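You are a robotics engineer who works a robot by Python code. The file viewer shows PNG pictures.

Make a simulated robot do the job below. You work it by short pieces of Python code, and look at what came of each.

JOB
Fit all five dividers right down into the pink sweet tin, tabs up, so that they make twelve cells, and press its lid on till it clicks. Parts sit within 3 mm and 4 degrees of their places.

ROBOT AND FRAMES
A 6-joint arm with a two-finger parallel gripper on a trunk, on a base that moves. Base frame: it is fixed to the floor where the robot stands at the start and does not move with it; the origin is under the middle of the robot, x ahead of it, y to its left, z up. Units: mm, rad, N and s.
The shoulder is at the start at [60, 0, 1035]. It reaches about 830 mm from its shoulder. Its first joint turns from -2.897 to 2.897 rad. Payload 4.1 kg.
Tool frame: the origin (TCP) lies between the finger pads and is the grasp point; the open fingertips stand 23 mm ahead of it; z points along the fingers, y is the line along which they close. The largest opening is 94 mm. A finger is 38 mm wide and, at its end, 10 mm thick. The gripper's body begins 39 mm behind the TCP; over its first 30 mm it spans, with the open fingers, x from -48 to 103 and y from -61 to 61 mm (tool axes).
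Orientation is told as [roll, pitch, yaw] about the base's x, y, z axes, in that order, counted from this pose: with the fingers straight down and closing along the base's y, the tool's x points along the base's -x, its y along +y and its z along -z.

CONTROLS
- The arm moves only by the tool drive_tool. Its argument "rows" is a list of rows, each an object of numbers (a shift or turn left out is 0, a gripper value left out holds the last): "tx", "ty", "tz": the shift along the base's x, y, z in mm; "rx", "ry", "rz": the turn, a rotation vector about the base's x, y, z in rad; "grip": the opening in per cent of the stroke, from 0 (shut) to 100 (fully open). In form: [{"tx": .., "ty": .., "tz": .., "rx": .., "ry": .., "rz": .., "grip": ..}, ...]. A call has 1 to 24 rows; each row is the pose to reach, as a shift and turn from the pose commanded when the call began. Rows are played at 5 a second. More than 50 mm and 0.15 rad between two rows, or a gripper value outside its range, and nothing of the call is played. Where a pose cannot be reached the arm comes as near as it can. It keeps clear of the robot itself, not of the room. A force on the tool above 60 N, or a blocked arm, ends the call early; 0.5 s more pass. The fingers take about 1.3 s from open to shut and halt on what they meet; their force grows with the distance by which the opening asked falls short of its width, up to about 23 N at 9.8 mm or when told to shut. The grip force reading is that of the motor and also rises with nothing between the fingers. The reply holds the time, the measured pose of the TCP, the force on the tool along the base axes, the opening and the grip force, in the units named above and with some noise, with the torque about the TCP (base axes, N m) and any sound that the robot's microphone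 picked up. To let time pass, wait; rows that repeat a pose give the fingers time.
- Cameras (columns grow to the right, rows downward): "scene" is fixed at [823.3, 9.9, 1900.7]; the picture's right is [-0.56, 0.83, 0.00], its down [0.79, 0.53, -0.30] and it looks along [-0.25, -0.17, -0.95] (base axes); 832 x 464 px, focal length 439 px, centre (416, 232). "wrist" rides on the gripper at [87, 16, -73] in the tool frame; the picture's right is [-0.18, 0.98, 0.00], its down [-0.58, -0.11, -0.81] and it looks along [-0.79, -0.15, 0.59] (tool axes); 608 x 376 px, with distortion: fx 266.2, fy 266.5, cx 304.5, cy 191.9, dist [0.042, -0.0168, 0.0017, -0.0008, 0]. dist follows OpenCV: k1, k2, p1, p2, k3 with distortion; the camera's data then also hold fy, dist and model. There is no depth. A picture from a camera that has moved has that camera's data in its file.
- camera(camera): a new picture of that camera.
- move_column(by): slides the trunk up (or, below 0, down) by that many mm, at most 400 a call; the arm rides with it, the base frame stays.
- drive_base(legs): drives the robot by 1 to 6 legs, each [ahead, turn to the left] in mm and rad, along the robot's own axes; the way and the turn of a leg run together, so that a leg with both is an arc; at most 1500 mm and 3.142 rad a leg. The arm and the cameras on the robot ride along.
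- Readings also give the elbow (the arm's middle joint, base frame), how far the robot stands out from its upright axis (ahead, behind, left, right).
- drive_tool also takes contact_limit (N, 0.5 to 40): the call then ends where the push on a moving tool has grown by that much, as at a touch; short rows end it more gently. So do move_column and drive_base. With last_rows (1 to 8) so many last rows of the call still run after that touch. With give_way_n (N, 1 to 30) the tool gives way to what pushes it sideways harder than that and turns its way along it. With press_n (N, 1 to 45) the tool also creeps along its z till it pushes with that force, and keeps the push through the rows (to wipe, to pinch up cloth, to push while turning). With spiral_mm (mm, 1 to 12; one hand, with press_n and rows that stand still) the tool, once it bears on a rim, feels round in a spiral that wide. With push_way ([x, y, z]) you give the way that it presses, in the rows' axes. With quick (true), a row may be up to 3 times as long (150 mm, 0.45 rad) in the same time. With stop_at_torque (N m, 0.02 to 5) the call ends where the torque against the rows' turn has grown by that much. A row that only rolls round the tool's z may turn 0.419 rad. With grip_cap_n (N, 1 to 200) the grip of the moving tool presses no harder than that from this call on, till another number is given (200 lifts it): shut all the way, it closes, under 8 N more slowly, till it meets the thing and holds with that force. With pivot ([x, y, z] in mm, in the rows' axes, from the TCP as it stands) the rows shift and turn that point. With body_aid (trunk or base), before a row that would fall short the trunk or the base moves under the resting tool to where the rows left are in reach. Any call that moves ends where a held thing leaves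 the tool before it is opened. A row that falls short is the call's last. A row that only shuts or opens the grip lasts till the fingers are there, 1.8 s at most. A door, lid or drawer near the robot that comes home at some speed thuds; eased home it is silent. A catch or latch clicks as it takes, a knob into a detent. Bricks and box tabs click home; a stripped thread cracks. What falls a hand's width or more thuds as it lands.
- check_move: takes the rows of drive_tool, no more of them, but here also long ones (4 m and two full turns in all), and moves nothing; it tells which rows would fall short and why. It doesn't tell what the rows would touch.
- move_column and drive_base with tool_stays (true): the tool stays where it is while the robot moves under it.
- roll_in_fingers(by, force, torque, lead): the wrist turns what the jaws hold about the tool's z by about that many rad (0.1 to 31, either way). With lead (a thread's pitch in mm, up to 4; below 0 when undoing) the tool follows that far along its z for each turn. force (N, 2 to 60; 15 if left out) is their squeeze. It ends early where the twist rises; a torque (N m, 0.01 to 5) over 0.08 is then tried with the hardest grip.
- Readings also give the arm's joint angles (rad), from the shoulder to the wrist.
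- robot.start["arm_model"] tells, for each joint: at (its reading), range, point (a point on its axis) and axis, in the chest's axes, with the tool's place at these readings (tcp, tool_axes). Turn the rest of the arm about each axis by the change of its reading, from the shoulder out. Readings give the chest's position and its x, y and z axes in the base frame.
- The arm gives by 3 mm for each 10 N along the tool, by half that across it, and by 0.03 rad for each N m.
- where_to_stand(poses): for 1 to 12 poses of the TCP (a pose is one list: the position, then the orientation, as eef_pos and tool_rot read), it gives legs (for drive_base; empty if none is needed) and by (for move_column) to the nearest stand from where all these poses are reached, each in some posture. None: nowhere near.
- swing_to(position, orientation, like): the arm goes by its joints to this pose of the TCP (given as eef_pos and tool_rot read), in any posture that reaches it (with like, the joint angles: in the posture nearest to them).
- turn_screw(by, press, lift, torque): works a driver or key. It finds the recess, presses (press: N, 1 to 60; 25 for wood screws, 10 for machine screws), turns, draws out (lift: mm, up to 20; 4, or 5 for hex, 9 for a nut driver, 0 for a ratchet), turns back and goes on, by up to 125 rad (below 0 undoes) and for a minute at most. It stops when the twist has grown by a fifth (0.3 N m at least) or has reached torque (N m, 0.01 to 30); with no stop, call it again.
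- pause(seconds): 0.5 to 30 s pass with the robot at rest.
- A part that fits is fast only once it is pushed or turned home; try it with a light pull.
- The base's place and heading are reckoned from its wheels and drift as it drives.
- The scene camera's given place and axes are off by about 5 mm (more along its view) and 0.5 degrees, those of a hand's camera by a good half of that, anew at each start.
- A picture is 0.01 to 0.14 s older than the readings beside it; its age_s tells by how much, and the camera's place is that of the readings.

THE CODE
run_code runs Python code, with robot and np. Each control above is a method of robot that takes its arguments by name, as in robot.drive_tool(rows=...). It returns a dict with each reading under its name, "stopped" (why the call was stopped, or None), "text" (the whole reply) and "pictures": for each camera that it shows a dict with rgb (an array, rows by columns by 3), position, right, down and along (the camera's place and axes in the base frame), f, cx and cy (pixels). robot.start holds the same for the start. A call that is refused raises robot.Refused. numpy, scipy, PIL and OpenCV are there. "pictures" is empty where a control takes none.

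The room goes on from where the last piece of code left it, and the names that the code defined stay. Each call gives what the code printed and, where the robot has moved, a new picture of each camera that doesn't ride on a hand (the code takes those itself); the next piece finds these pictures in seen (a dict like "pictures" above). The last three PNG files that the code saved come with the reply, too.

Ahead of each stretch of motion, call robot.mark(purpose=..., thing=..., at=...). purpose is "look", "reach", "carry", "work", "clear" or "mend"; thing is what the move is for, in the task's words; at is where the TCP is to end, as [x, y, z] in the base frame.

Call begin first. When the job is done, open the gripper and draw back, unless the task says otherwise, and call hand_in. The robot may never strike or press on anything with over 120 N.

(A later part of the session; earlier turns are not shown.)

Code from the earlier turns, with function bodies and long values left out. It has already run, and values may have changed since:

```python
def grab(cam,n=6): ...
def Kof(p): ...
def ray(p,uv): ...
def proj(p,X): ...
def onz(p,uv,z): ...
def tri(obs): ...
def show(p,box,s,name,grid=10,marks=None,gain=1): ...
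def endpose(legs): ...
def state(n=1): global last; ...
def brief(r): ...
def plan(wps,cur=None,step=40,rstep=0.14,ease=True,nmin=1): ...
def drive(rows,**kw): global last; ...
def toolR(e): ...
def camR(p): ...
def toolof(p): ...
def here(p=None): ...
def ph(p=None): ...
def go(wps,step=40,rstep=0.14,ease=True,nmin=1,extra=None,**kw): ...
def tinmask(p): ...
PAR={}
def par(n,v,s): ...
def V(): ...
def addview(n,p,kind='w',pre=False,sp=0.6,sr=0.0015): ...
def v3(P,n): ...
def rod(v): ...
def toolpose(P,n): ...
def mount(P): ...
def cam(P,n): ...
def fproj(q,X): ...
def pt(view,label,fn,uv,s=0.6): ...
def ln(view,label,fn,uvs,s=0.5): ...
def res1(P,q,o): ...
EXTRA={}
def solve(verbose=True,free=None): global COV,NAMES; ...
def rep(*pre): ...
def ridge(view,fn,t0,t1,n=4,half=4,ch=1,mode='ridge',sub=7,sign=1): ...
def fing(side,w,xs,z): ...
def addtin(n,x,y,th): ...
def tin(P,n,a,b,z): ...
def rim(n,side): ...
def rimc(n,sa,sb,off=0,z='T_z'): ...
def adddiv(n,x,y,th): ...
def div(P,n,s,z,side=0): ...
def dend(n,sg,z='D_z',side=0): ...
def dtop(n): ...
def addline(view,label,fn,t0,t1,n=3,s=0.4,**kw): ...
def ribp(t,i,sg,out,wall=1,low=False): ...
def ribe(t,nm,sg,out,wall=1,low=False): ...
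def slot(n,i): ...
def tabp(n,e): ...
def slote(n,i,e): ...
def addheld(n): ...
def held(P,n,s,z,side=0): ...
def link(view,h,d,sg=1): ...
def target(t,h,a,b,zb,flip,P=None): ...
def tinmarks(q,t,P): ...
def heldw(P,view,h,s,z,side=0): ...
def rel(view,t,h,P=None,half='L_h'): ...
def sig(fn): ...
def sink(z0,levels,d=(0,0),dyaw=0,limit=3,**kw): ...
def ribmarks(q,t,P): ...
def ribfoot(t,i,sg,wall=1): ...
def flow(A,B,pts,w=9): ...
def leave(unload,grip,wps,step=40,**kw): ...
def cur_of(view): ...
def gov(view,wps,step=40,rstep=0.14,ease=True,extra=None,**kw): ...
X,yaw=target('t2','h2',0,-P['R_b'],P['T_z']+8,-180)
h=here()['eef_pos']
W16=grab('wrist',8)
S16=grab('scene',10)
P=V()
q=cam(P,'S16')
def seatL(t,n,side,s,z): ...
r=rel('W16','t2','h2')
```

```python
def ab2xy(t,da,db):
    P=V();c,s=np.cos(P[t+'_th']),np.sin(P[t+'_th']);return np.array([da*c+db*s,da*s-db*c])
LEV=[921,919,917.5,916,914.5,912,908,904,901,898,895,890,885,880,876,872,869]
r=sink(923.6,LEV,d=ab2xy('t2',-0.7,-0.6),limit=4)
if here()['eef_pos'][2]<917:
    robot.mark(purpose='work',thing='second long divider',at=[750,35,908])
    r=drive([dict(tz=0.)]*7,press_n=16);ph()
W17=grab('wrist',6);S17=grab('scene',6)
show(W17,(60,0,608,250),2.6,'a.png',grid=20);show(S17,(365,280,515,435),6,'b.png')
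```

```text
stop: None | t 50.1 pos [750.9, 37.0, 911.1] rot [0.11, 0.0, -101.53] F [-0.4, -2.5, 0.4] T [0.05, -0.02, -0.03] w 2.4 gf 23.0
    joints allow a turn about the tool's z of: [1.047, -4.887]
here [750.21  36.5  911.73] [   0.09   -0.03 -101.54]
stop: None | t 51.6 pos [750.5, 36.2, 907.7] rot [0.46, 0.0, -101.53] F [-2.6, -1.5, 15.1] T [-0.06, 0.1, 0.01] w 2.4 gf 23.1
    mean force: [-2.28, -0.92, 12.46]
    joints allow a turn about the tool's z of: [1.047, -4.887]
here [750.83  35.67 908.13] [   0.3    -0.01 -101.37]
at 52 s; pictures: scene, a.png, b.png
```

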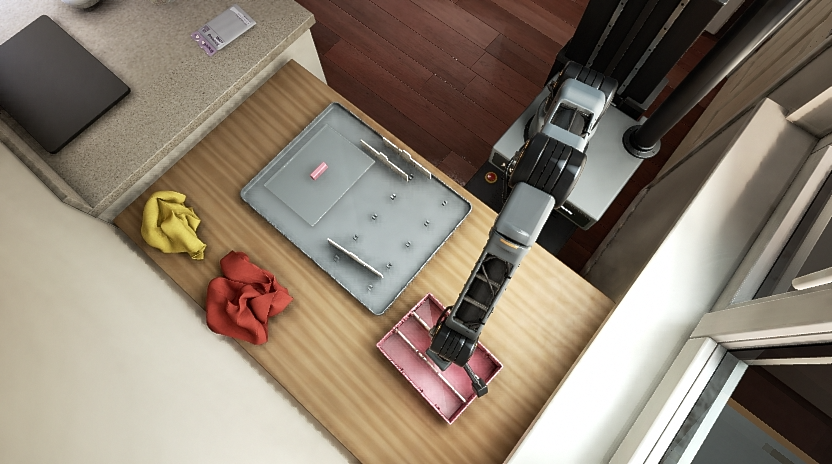

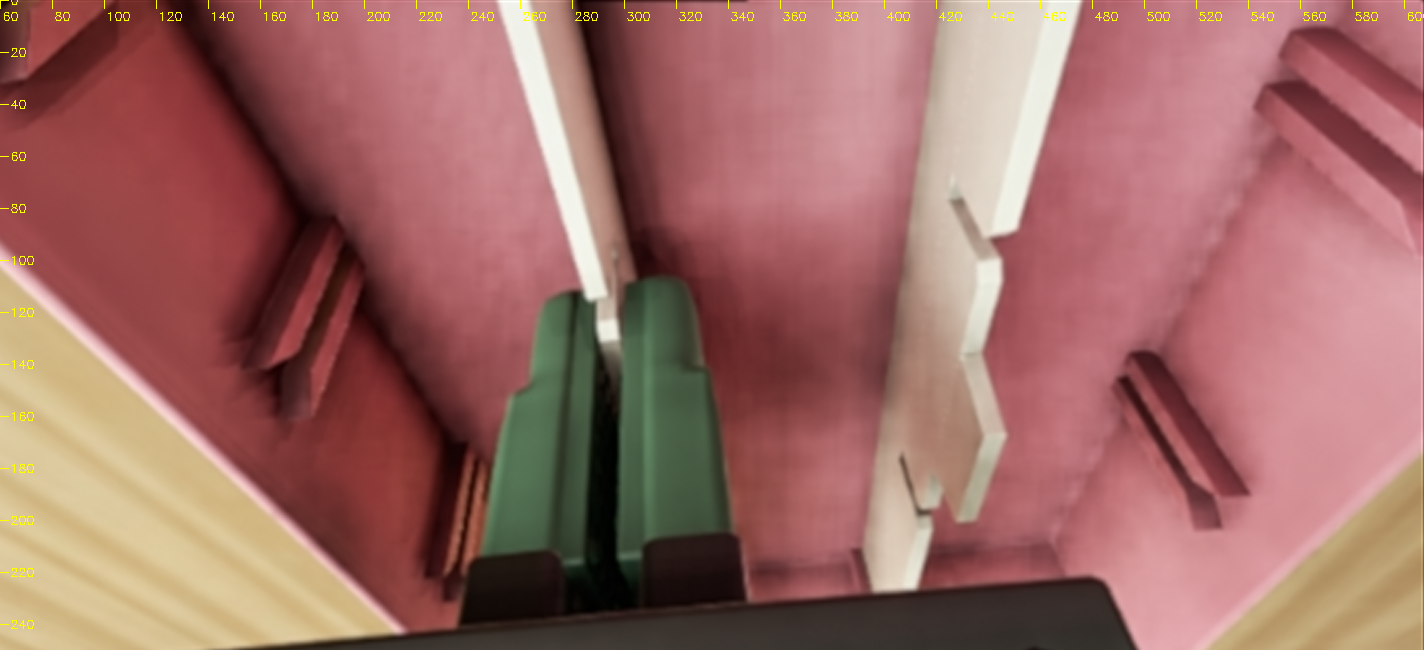

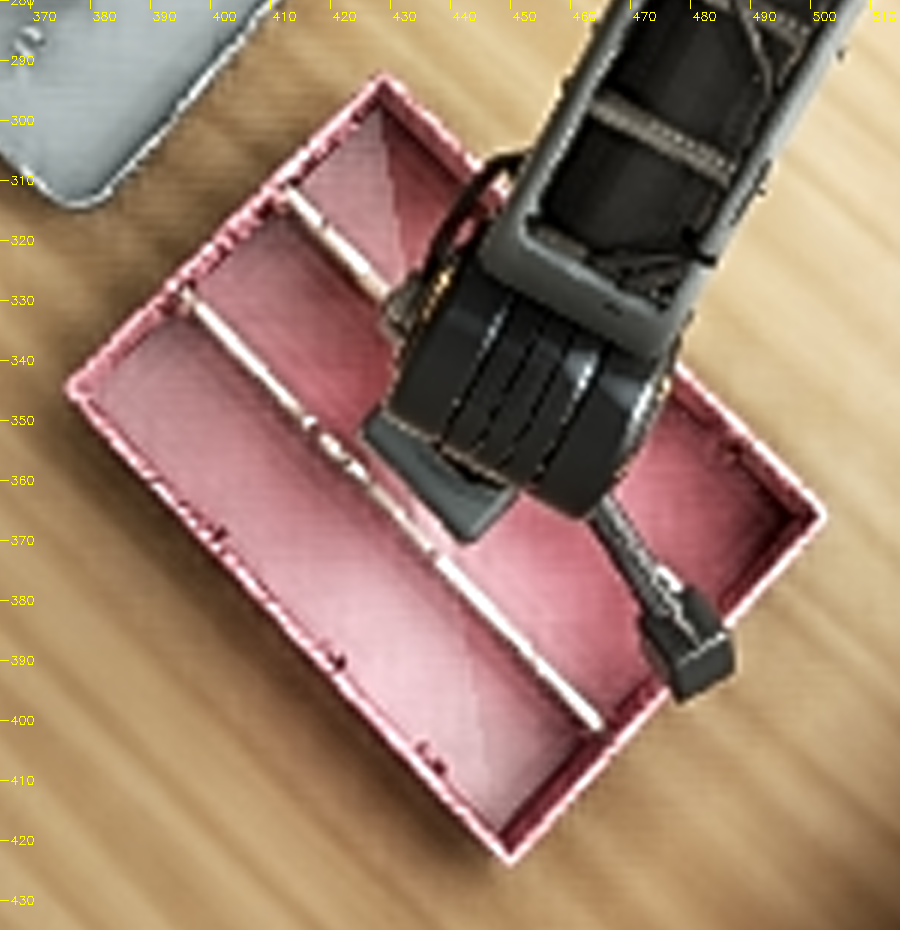

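```python
def leave(unload,grip,wps,step=40,rstep=0.14,**kw):
    """ease the push, open, then follow the path"""
    cur=here();cur['tool_rot'][:2]=0;rows=plan(wps,cur=cur,step=step,rstep=rstep)
    for r_ in rows: r_['tz']+=unload
    pre=[dict(tz=unload*0.6),dict(tz=unload*0.6,grip=grip)]
    assert len(rows)<=22,len(rows)
    r=drive(pre+rows,**kw);ph();return r
robot.mark(purpose='clear',thing='second long divider',at=[750,36,958])
h=here()['eef_pos']
leave(7,15,[([h[0],h[1],958],-101.4,15)],step=22)
P=V()
robot.mark(purpose='reach',thing='first short divider',at=[float(P['S3_x']),float(P['S3_y']),908])
go([([745,5,970],-100,22),([701,-243,962],-90.6,22),([P['S3_x'],P['S3_y'],946],-90.2,22)])
W18=grab('wrist',6);S18=grab('scene',8);addview('W18',W18,sp=1.0);addview('S18',S18,'s');P=V();q=cam(P,'W18')
def sslot(n,e,z='D_b',side=0): return lambda P:div(P,n,e*P['R_b'],P[z],side)
mk=[fproj(q,f(P)) for f in (tabp('S3',-1),tabp('S3',1),dend('S3',-1),sslot('S3',1),sslot('S3',-1))]
show(W18,(220,0,420,250),4.5,'a.png',marks=mk);show(S18,(365,280,515,435),7,'b.png');print(np.array(mk).reshape(-1,2));show(W18,(0,0,608,250),2.3,'c.png',grid=20)
```

```text
stop: None | t 53.4 pos [750.6, 35.9, 956.2] rot [0.11, -0.52, -101.47] F [0.1, -0.2, -0.5] T [0.01, -0.02, -0.01] w 14.6 gf 0.1
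    joints allow a turn about the tool's z of: [1.047, -4.887]
here [751.58  34.69 955.52] [  -0.01   -0.41 -101.42]
stop: None | t 55.7 pos [698.9, -256.4, 948.4] rot [0.0, 0.57, -90.58] F [-0.5, 0.0, -0.7] T [-0.04, 0.0, 0.01] w 20.4 gf 0.1
    joints allow a turn about the tool's z of: [1.745, -4.014]
here [ 698.24 -256.58  947.5 ] [  0.09   0.45 -90.51]
[[308.95 141.09]
 [300.43 105.74]
 [324.57 193.76]
 [295.29  26.95]
 [312.53 112.28]]
at 56 s; pictures: scene, a.png, b.png, c.png
```

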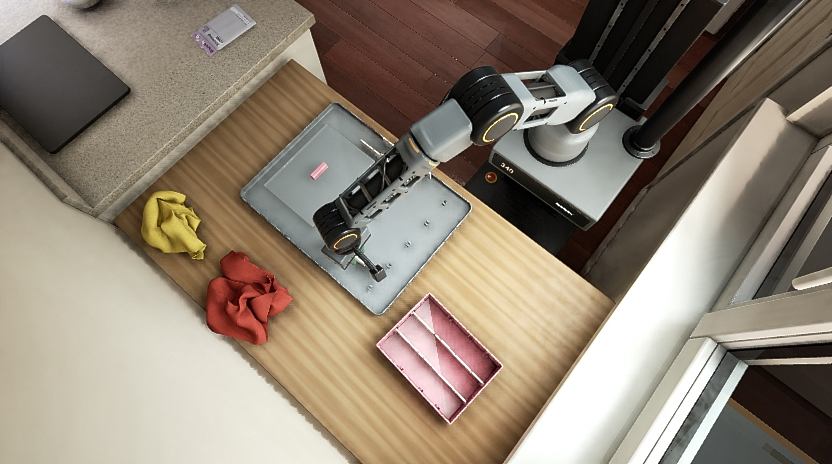

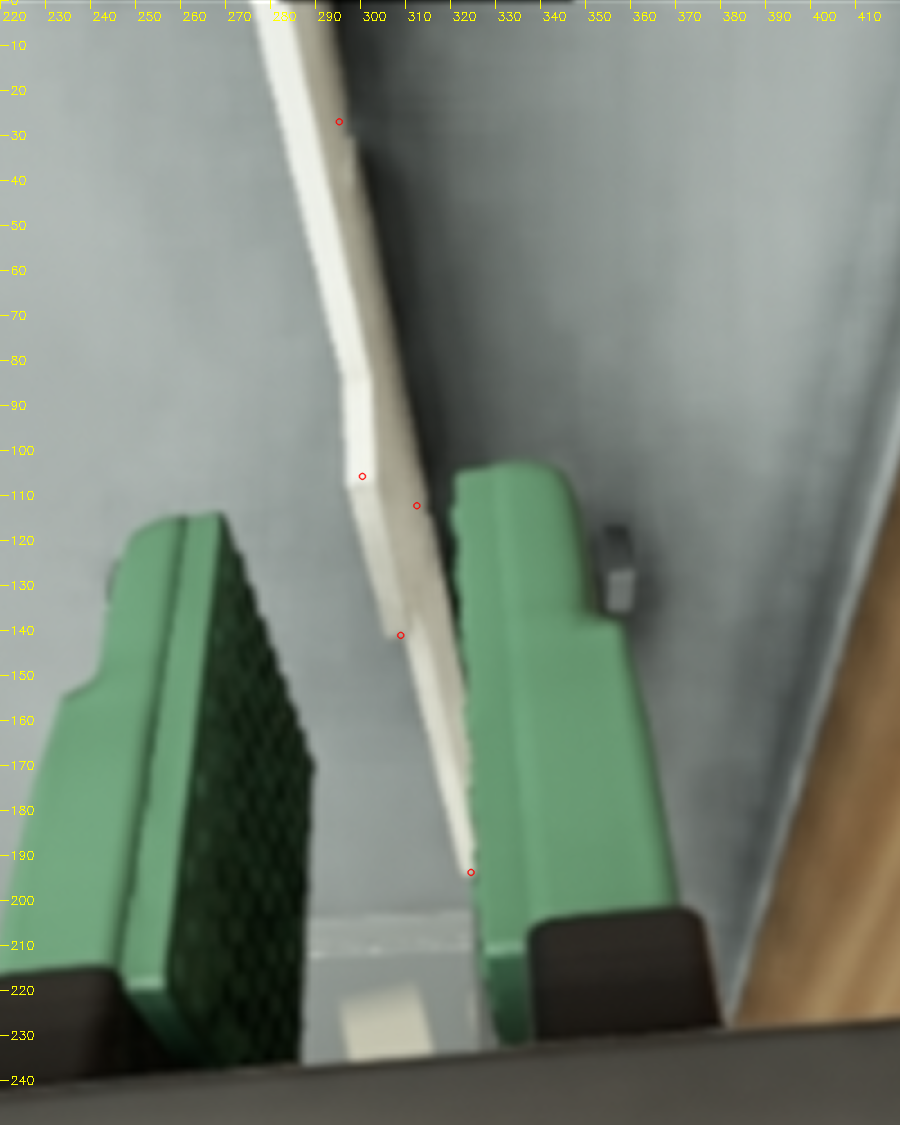

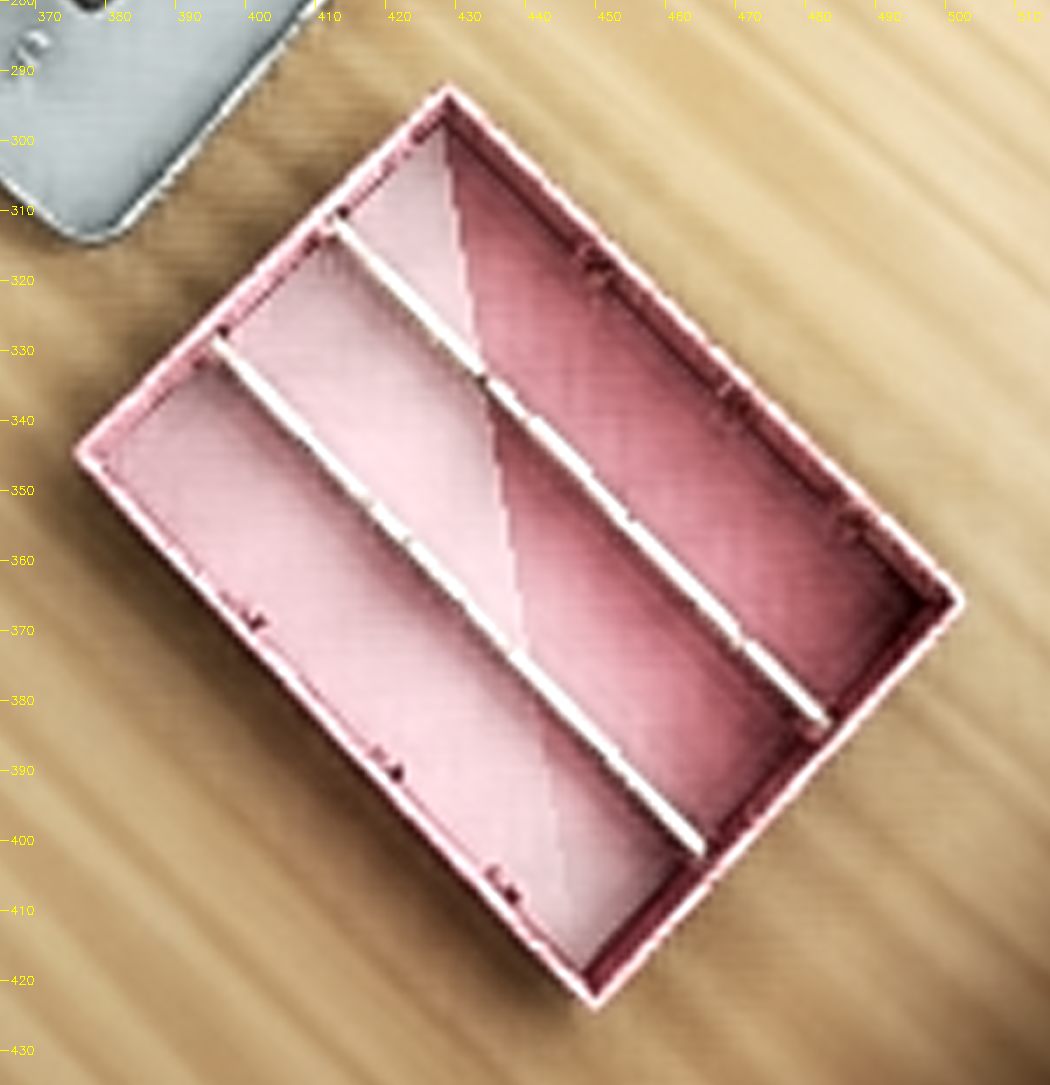

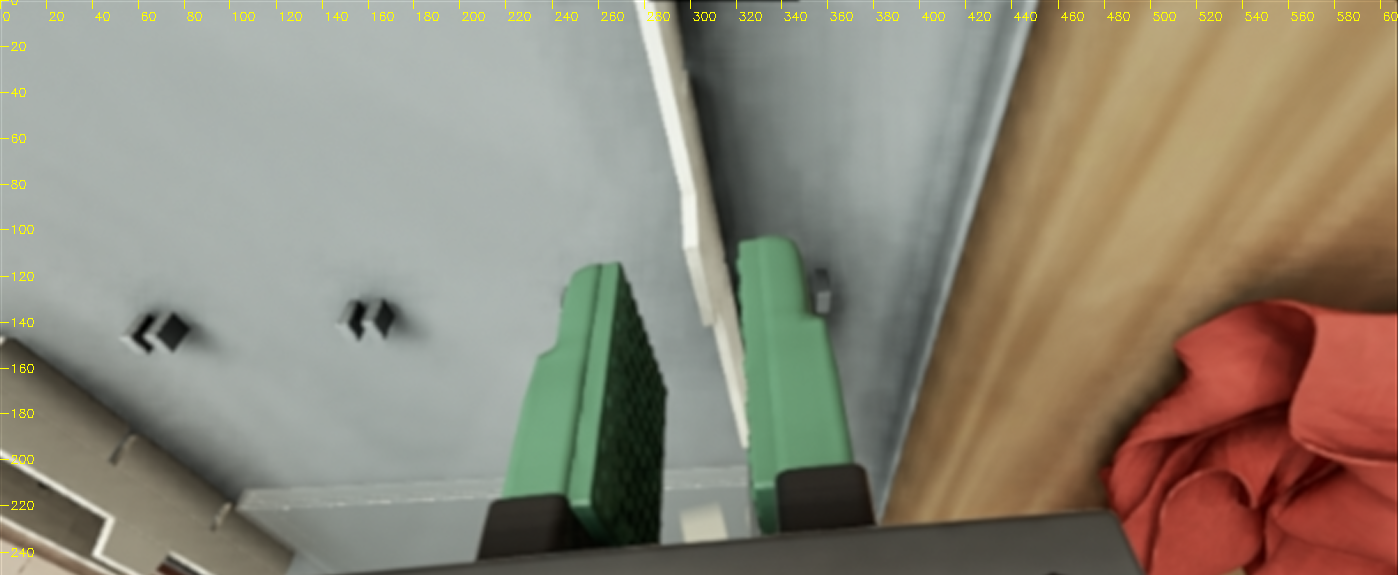

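```python
for l,fn,uv in (('a',tabp('S3',1),(300.3,107.2)),('b',tabp('S3',-1),(308,141.5)),('c',dend('S3',-1),(324,195))): pt('W18',l,fn,uv,0.6)
def newtin(n,old,s=1.5,sr=0.01):
    P=V();addtin(n,P[old+'_x'],P[old+'_y'],np.degrees(P[old+'_th']));PAR[n+'_x'][2]=PAR[n+'_y'][2]=s;PAR[n+'_th'][2]=sr
newtin('t3','t2')
for side in ('lo','far','near','hi'): addline('S18',side,rim('t3',side),0.06,0.94,n=4,half=2.5,s=0.4)
solve(False);rep('S3','W18','t3');P=V()
gov('W18',[([P['S3_x'],P['S3_y'],908.8],np.degrees(P['S3_th'])-180,22)],step=15,contact_limit=5)
W19=grab('wrist',6);addview('W19',W19,sp=1.0);P=V();q=cam(P,'W19')
mk=[fproj(q,f(P)) for f in (tabp('S3',1),tabp('S3',-1),dend('S3',-1),sslot('S3',1),sslot('S3',-1))]
show(W19,(240,0,400,250),5,'a.png',marks=mk);print(np.array(mk).reshape(-1,2))
```

```text
chi2 214.8 dof 596
S3_x 698.73±0.40; S3_y -257.57±0.47; S3_th 89.75±0.17; S3_ln 0.05±0.22
W18_tx 0.26±0.46; W18_rx 0.01±0.08; W18_ty 0.12±0.74; W18_ry -0.00±0.09; W18_tz -0.31±0.74; W18_rz 0.01±0.08
t3_x 776.29±0.52; t3_y 29.87±0.55; t3_th 78.53±0.24
stop: None | t 57.6 pos [698.6, -257.0, 907.6] rot [-0.17, 0.11, -90.18] F [-0.1, 0.0, -0.1] T [0.01, -0.05, -0.02] w 20.4 gf 0.0
    joints allow a turn about the tool's z of: [1.745, -4.014]
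here [ 698.7  -256.66  908.66] [ -0.11  -0.02 -90.24]
[[298.1  168.06]
 [308.21 200.27]
 [325.58 238.9 ]
 [292.55  66.02]
 [312.51 152.39]]
at 58 s; pictures: scene, a.png
```

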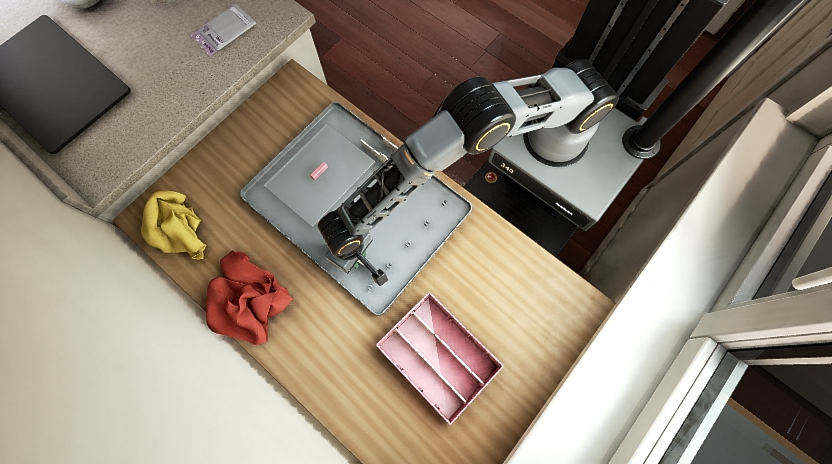

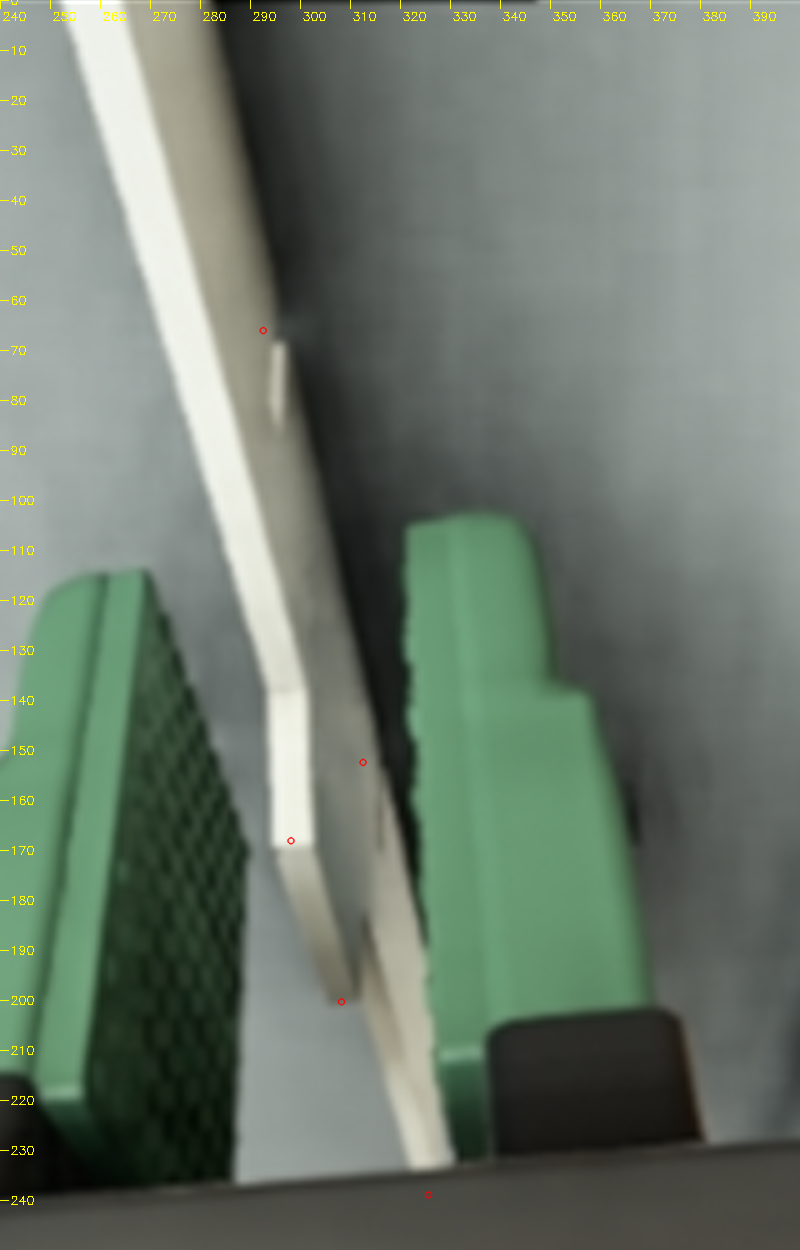

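```python
par('K_sb',13.5,3);par('K_w',1.8,0.5)
def tabb(n,e): return lambda P:div(P,n,e*P['K_sb'],P['D_z'])
for l,fn,uv in (('a',tabp('S3',1),(298.7,169.3)),('b',tabp('S3',-1),(308.5,201)),('c',tabb('S3',1),(297.3,138)),('d',lambda P:div(P,'S3',P['R_b']-P['K_w'],P['D_b'],1),(297.3,68.5))): pt('W19',l,fn,uv,0.6)
pt('W6','sb',tabb('S3',-1),(357.3,46.5),.7);pt('W7','sb',tabb('S3',-1),(362.5,80),.7)
r=drive([dict(grip=0)])
W20=grab('wrist',6);addview('W20',W20,sp=1.0)
show(W20,(240,40,340,200),7,'a.png')
```

```text
stop: None | t 58.4 pos [698.5, -256.9, 907.7] rot [-0.17, 0.11, -90.18] F [-0.4, -0.1, 0.7] T [0.02, 0.0, -0.03] w 2.5 gf 23.0
    mean force: [0.11, -0.07, 0.02]
    joints allow a turn about the tool's z of: [1.745, -4.014]
at 58 s; pictures: scene, a.png
```

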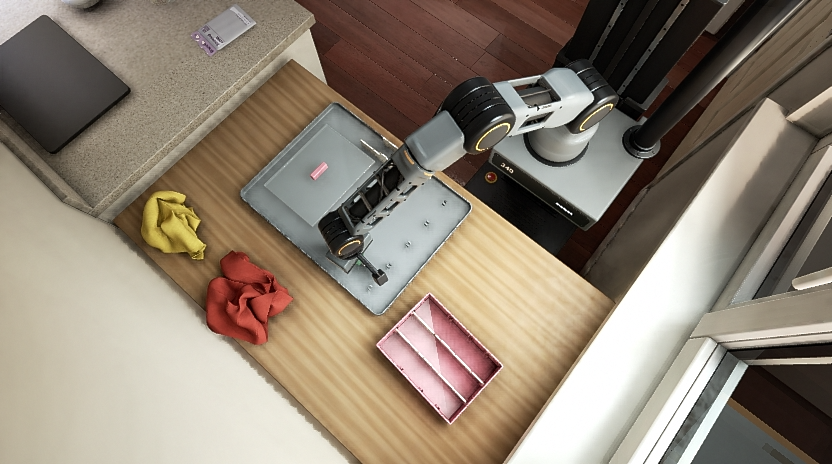

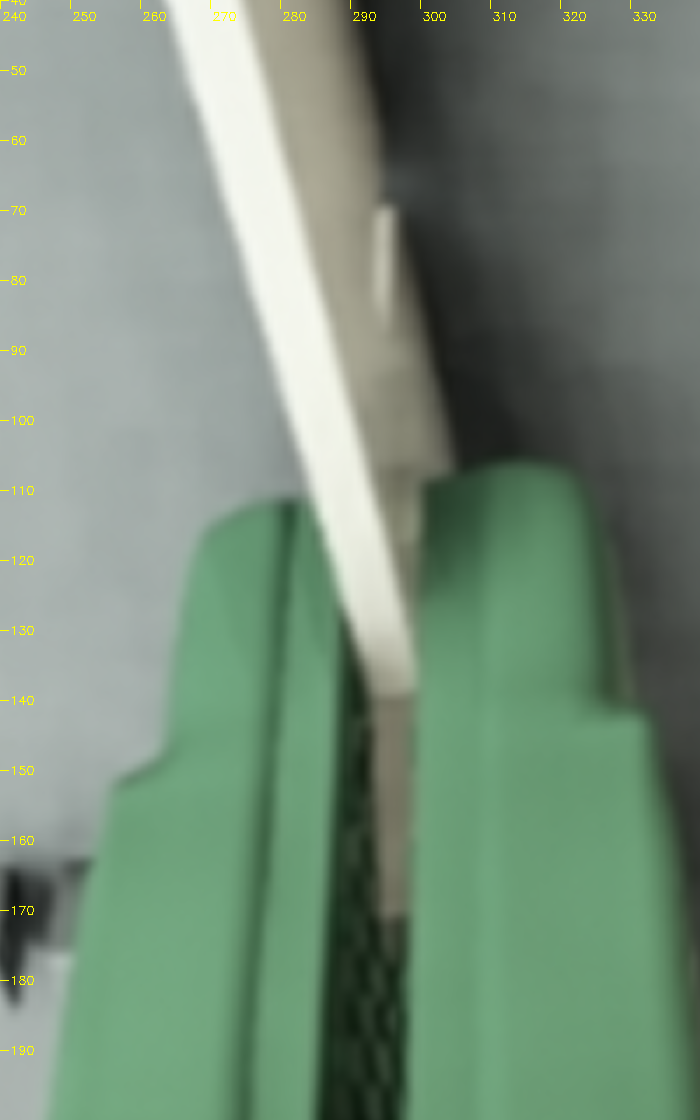

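```python
def heldshort(h,base,top,slot_):
    addheld(h)
    pt('tool',h+'a',lambda P:held(P,h,-P['K_sb'],P['D_z']),base,.6);pt('tool',h+'b',lambda P:held(P,h,-P['K_s'],P['D_t']),top,.7)
    pt('tool',h+'c',lambda P:held(P,h,-P['R_b']+P['K_w'],P['D_b'],1),slot_,.6)
heldshort('h3',(296.5,139.2),(297.8,170.8),(296.3,69.5))
def link2(view,h,d,sg=1):
    f=link(view,h,d,sg);return lambda P:np.array(f(P))*[0.5,0.6,0.5,0.6]
EXTRA['h3']=link2('W19','h3','S3',-1)
solve();rep('h3','K_','D_','S_');P=V()
X,yaw=target('t3','h3',P['R_1'],0,P['T_z']+8,-90);print(X,yaw)
robot.mark(purpose='carry',thing='first short divider',at=[float(v) for v in target('t3','h3',P['R_1'],0,P['T_fl'],-90)[0]])
h=here()['eef_pos']
go([(h+[0,0,20],-90.2,0),(h+[3,10,55],-87,0),([712,-200,983],-72,0),([762,-30,983],-18,0),(X,yaw,0)],step=30,rstep=0.13)
W21=grab('wrist',8);S21=grab('scene',10);addview('W21',W21,sp=1.2);addview('S21',S21,'s')
P=V();q=cam(P,'W21')
show(W21,(0,0,608,250),2.4,'a.png',grid=20,marks=ribmarks(q,'t3',P)+[fproj(q,f(P)) for f in [rimc('t3',-1,1),rimc('t3',1,1)]])
q=cam(P,'S21');show(S21,(365,280,515,435),8,'b.png',marks=[fproj(q,heldw(P,'W21','h3',e*P['S_h'],P['D_z'])) for e in (-1,1)])
```

```text
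chi2 220.6 dof 618
   W0 S11b [-0.52 -1.83]
   W5 t1hi0.05 [ 0.08 -0.91  0.11]
   W5 e3 [-1.31 -0.57]
   W10 r0 [ 1.29 -0.03]
   W10 r1 [ 2.48 -0.64]
   W10 near [-0.42 -0.55 -0.77]
   W16 qe [-0.48  1.6 ]
   W16 near [-0.3  -0.3  -0.46 -0.78]
h3_s 0.93±0.57; h3_z 10.85±0.76; h3_y -0.04±0.11; h3_tl 0.04±0.17; h3_r 0.01±0.11
K_1 -39.90±0.23; K_2 21.89±0.20; K_3 71.72±0.28; K_t0 -20.11±0.26; K_t1 2.21±0.28; K_s 11.09±0.13; K_f 3.22±0.07; K_sb 14.09±0.24; K_w 1.61±0.40
D_z 896.90±0.68; D_b 865.11±1.00; D_t 911.05±0.67; D_w 2.99±0.40
S_h 79.62±0.29
[767.47  -9.02 966.39] -11.464879401827076
stop: None | t 61.7 pos [765.7, -8.1, 967.5] rot [0.06, -0.17, -11.69] F [0.2, -0.3, 0.1] T [0.02, -0.01, 0.0] w 2.5 gf 23.4
    joints allow a turn about the tool's z of: [2.793, -3.142]
here [765.94  -8.81 966.39] [  0.05  -0.13 -11.51]
at 62 s; pictures: scene, a.png, b.png
```

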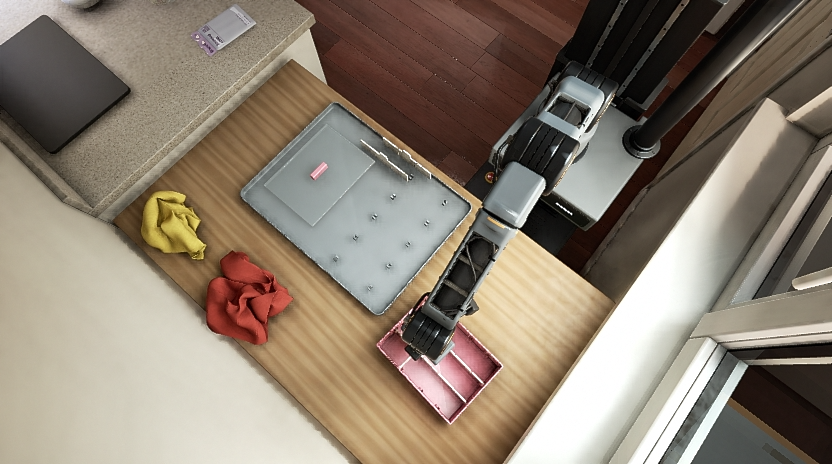

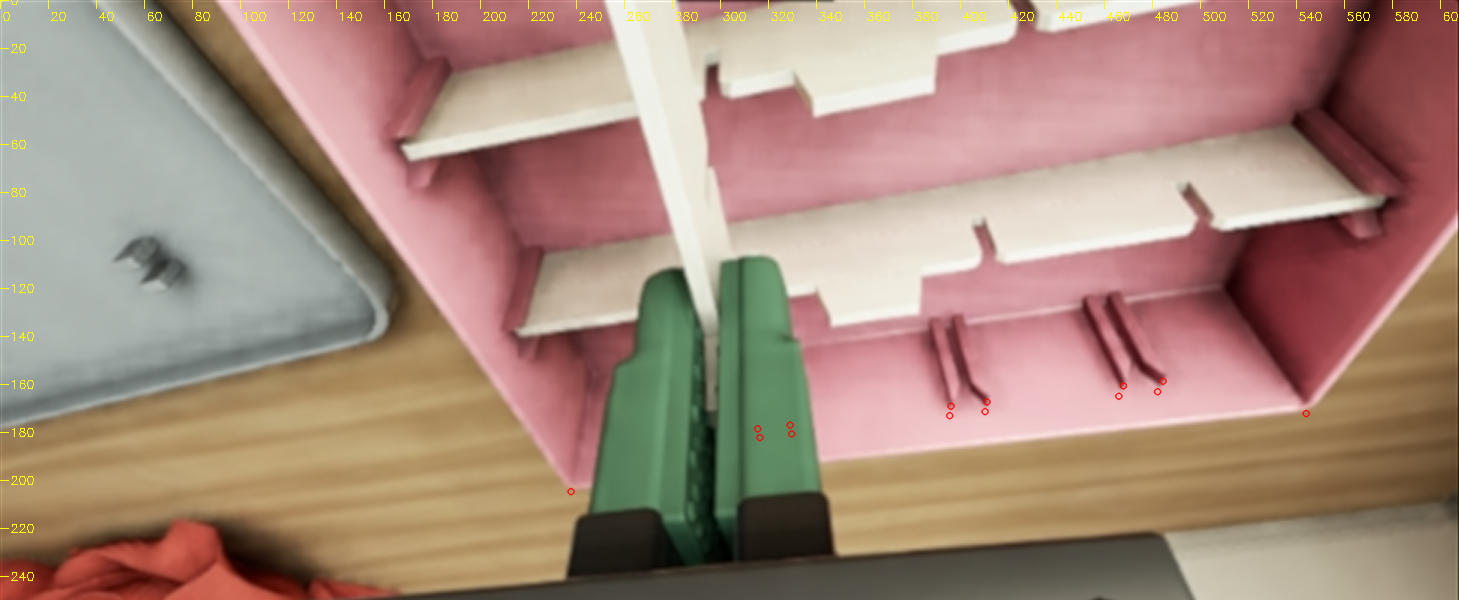

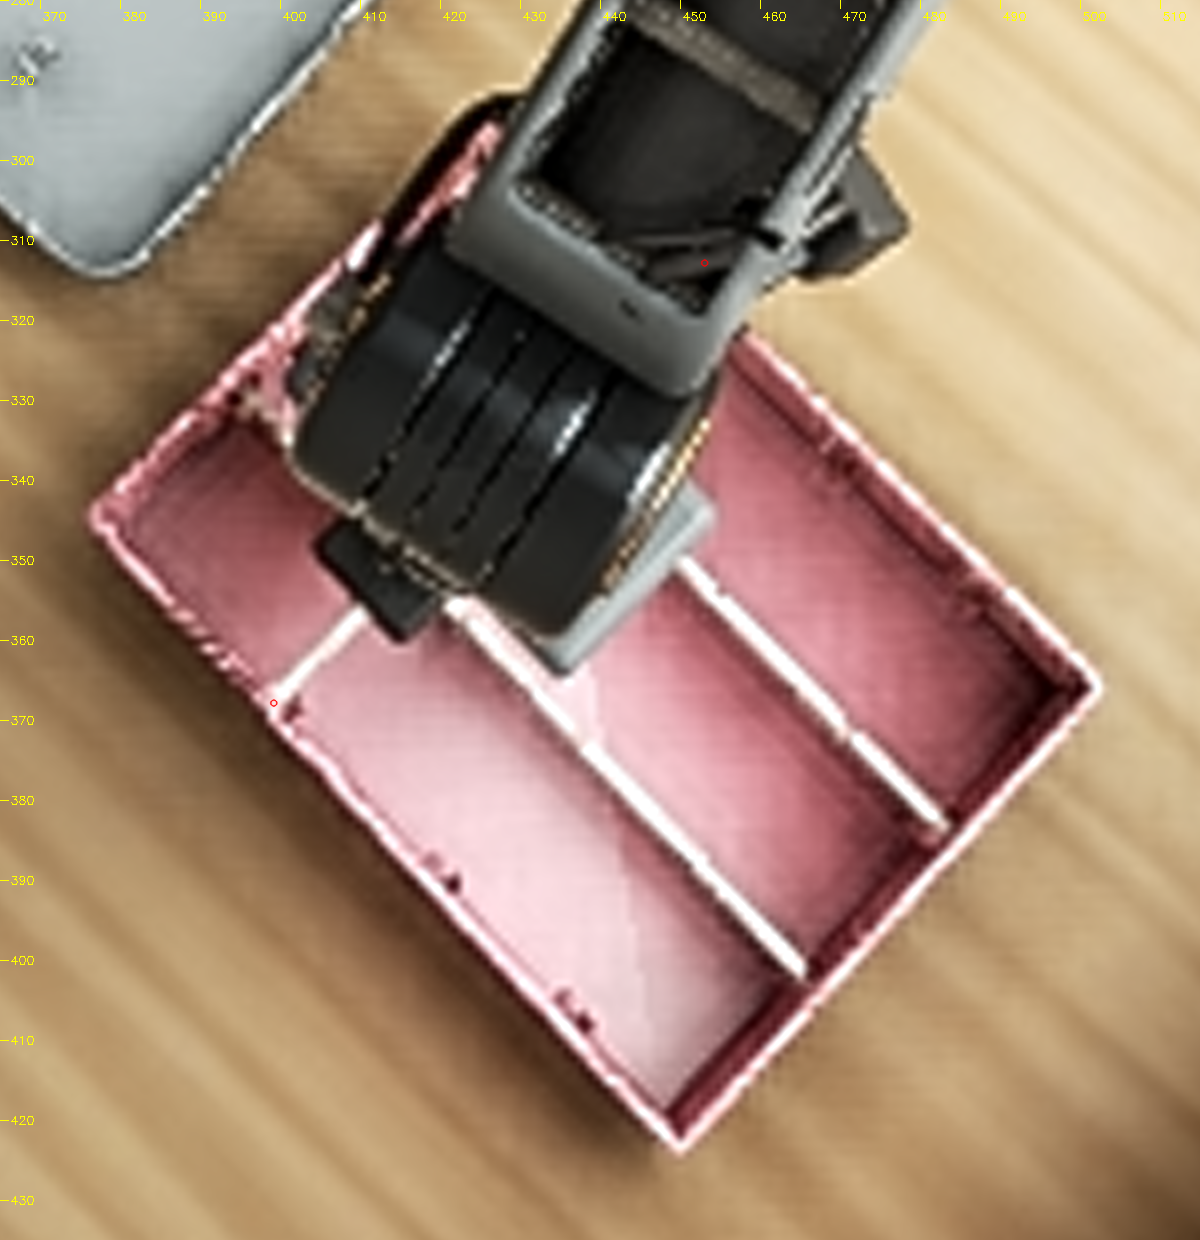

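```python
show(W21,(150,0,400,215),5.5,'a.png');show(W21,(370,30,608,190),6,'b.png')
show(S21,(388,348,420,380),28,'c.png',marks=[fproj(q,heldw(P,'W21','h3',e*P['S_h'],P['D_z'])) for e in (-1,1)]+tinmarks(q,'t3',P))
```

```text
at 62 s; pictures: a.png, b.png, c.png
```

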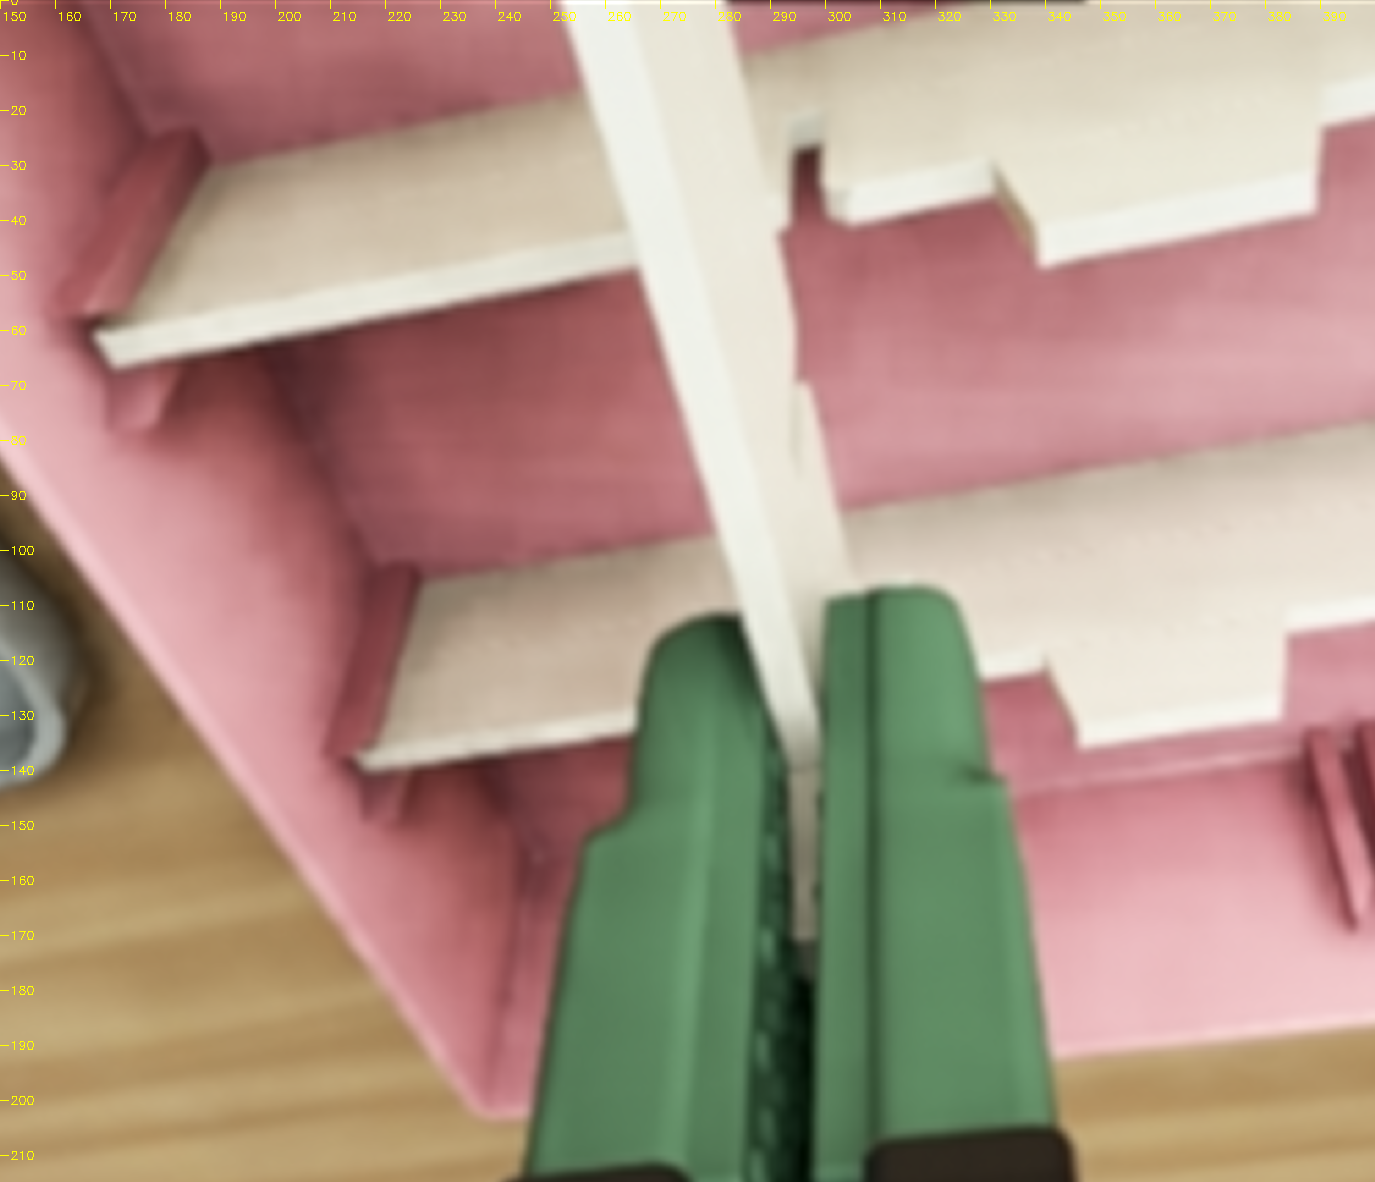

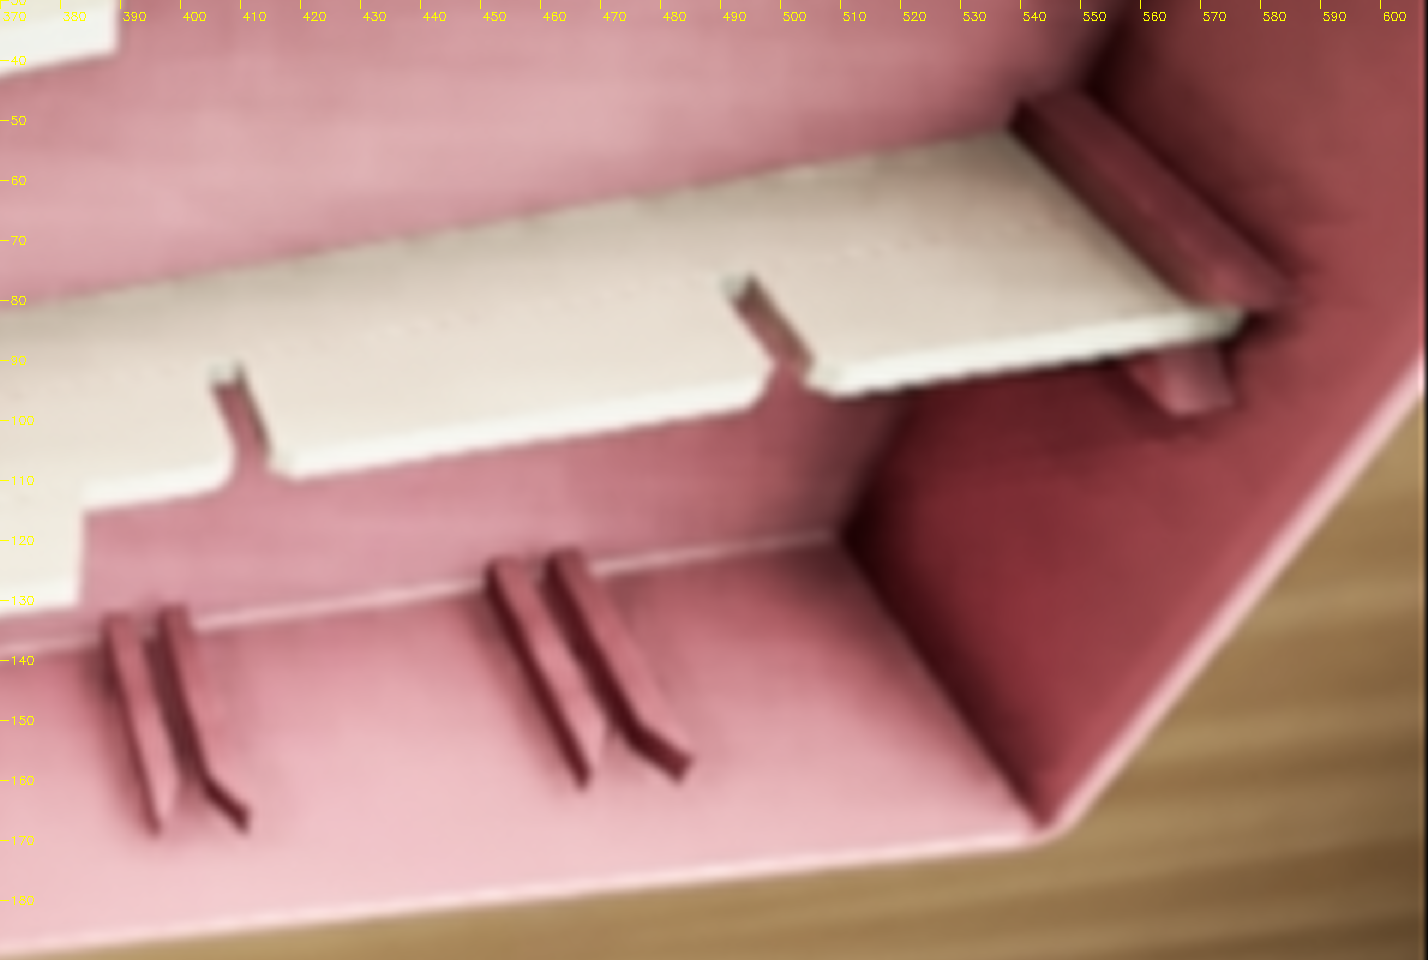

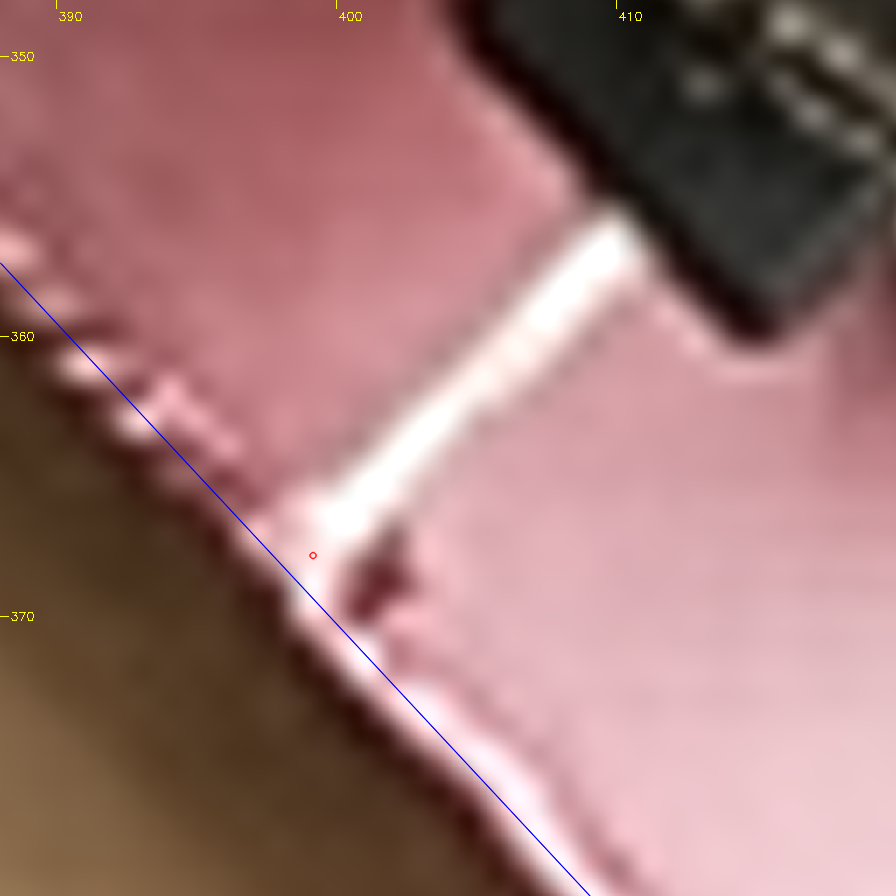

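```python
par('q2_a',0,0.6);par('q2_b',0,0.4);par('q2_z',0,3)
FEAT={'n_e0':lambda t:seatL(t,'q2',-1,lambda P:-P['L_h'],'D_z'),'n_e1':lambda t:seatL(t,'q2',-1,lambda P:P['L_h'],'D_z'),'n_t0':lambda t:seatL(t,'q2',-1,lambda P:P['K_t0'],'D_t'),'n_t1':lambda t:seatL(t,'q2',-1,lambda P:P['K_t1'],'D_t'),
 'f_e0':lambda t:seatL(t,'q1',1,lambda P:-P['L_h'],'D_z'),'f_e1':lambda t:seatL(t,'q1',1,lambda P:P['L_h'],'D_z'),'f_t0':lambda t:seatL(t,'q1',1,lambda P:P['K_t0'],'D_t'),'f_t1':lambda t:seatL(t,'q1',1,lambda P:P['K_t1'],'D_t'),
 'fl_hi':lambda t:rimc(t,1,1,-1,'T_fl')}
for i in (1,2,3):
    for nm,a in (('mw',(-1,0)),('po',(1,1)),('pw',(1,0)),('mo',(-1,1))): FEAT['r%d%s'%(i,nm)]=(lambda t,i=i,a=a:ribp(t,i,*a))
def feats(view,t,D,s=0.7):
    for k,uv in D.items(): pt(view,k,FEAT[k](t),uv,s)
feats('W21','t3',dict(n_e0=(168.8,63.6),n_t0=(338.5,46.1),n_t1=(389.3,35.2),f_e0=(215.3,138.8),f_t0=(345.8,134.2),f_t1=(382.8,129.3),f_e1=(577,83.5),r3mw=(467.2,162),r3po=(485.5,156.3),r3pw=(483.3,160.7),r2mw=(396,169.5),r2po=(411.7,165),r2pw=(411,169),fl_hi=(508.5,119.3)))
solve(False)
addline('W21','far',rim('t3','far'),0.45,0.97,n=4,half=2.5);addline('W21','lo',rim('t3','lo'),0.25,0.95,n=4,half=2.5);addline('W21','hi',rim('t3','hi'),0.68,0.96,n=3,half=2.5)
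solve();rep('he_','T_','t3','D_','L_','S_','h3','q','W21');r=rel('W21','t3','h3',half='S_h');print(r,sig(lambda P:rel('W21','t3','h3',P,half='S_h')[1]),V()['R_1'])
P=V();print(fproj(cam(P,'S21'),heldw(P,'W21','h3',P['S_h'],P['D_z'])))
```

```text
chi2 235.2 dof 646
chi2 241.7 dof 657
   W0 S11b [-0.49 -1.84]
   W5 t1hi0.05 [ 0.09 -0.89  0.13]
   W5 e3 [-1.42 -0.54]
   W10 r0 [1.32 0.  ]
   W10 r1 [ 2.44 -0.6 ]
   W10 near [-0.41 -0.54 -0.77]
   W10 far [-0.76 -0.55 -0.51 -0.36]
   W16 qe [-0.42  1.86]
   W16 near [-0.32 -0.3  -0.44 -0.72]
   W21 r2mw [0.13 1.34]
   W21 fl_hi [1.46 0.01]
he_tx -1.35±0.38; he_rx 0.19±0.06; he_ty 1.13±0.18; he_ry 0.03±0.07; he_tz 2.68±0.61; he_rz 0.12±0.09; he_f -0.00±0.00
T_a 111.45±0.29; T_b 81.40±0.22; T_z 915.51±0.78; T_fl 864.32±0.88; T_w 2.93±0.28
t3_x 776.17±0.48; t3_y 30.01±0.50; t3_th 78.65±0.14
D_z 896.91±0.68; D_b 865.06±1.00; D_t 911.05±0.67; D_w 2.97±0.40
L_h 109.42±0.30
S_h 79.63±0.29
h3_s 0.91±0.57; h3_z 10.85±0.75; h3_y -0.04±0.11; h3_tl 0.04±0.17; h3_r 0.01±0.11
q1_a 0.87±0.20; q1_b 0.29±0.24; q1_z 0.79±0.65; q2_a 0.80±0.27; q2_b 0.42±0.32; q2_z 0.97±0.85
W21_tx 0.85±0.56; W21_rx -0.02±0.08; W21_ty -0.36±0.54; W21_ry -0.07±0.08; W21_tz 0.68±0.49; W21_rz -0.02±0.08
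[[-40.03 -80.07 924.15]
 [-40.26  -0.45 924.38]
 [-40.49  79.18 924.6 ]] [0.27 0.67 1.22] -39.939023246690226
[[398.73 368.08]]
at 62 s; pictures: none, as the robot has not moved
```

```python
LEV=[921,919,917.5,916,914.5,912,908,904,901,898,895,892,888,884,880,876,872,869]
r=sink(924.4,LEV,d=ab2xy('t3',0.3,0.6),limit=4)
if here()['eef_pos'][2]<917:
    robot.mark(purpose='work',thing='first short divider',at=[767,-9,908])
    r=drive([dict(tz=0.)]*7,press_n=16);ph()
W22=grab('wrist',6);S22=grab('scene',6)
show(W22,(0,0,608,250),2.4,'a.png',grid=20);show(S22,(365,280,515,435),6,'b.png')
```

```text
stop: stopped in row 6: the force on the tool changed by as much as was asked; the commanded pose now lies on the row's line, as far along as the tool got | t 63.4 pos [768.1, -9.5, 956.9] rot [0.06, -0.17, -11.57] F [-0.4, -0.1, 0.0] T [-0.03, -0.06, 0.0] w 2.5 gf 23.2
    joints allow a turn about the tool's z of: [2.793, -3.142]
    stopped in row 6: the force on the tool changed by as much as was asked; the commanded pose now lies on the row's line, as far along as the tool got
here [766.59  -8.44 957.32] [  0.07  -0.16 -11.47]
at 63 s; pictures: scene, a.png, b.png
```

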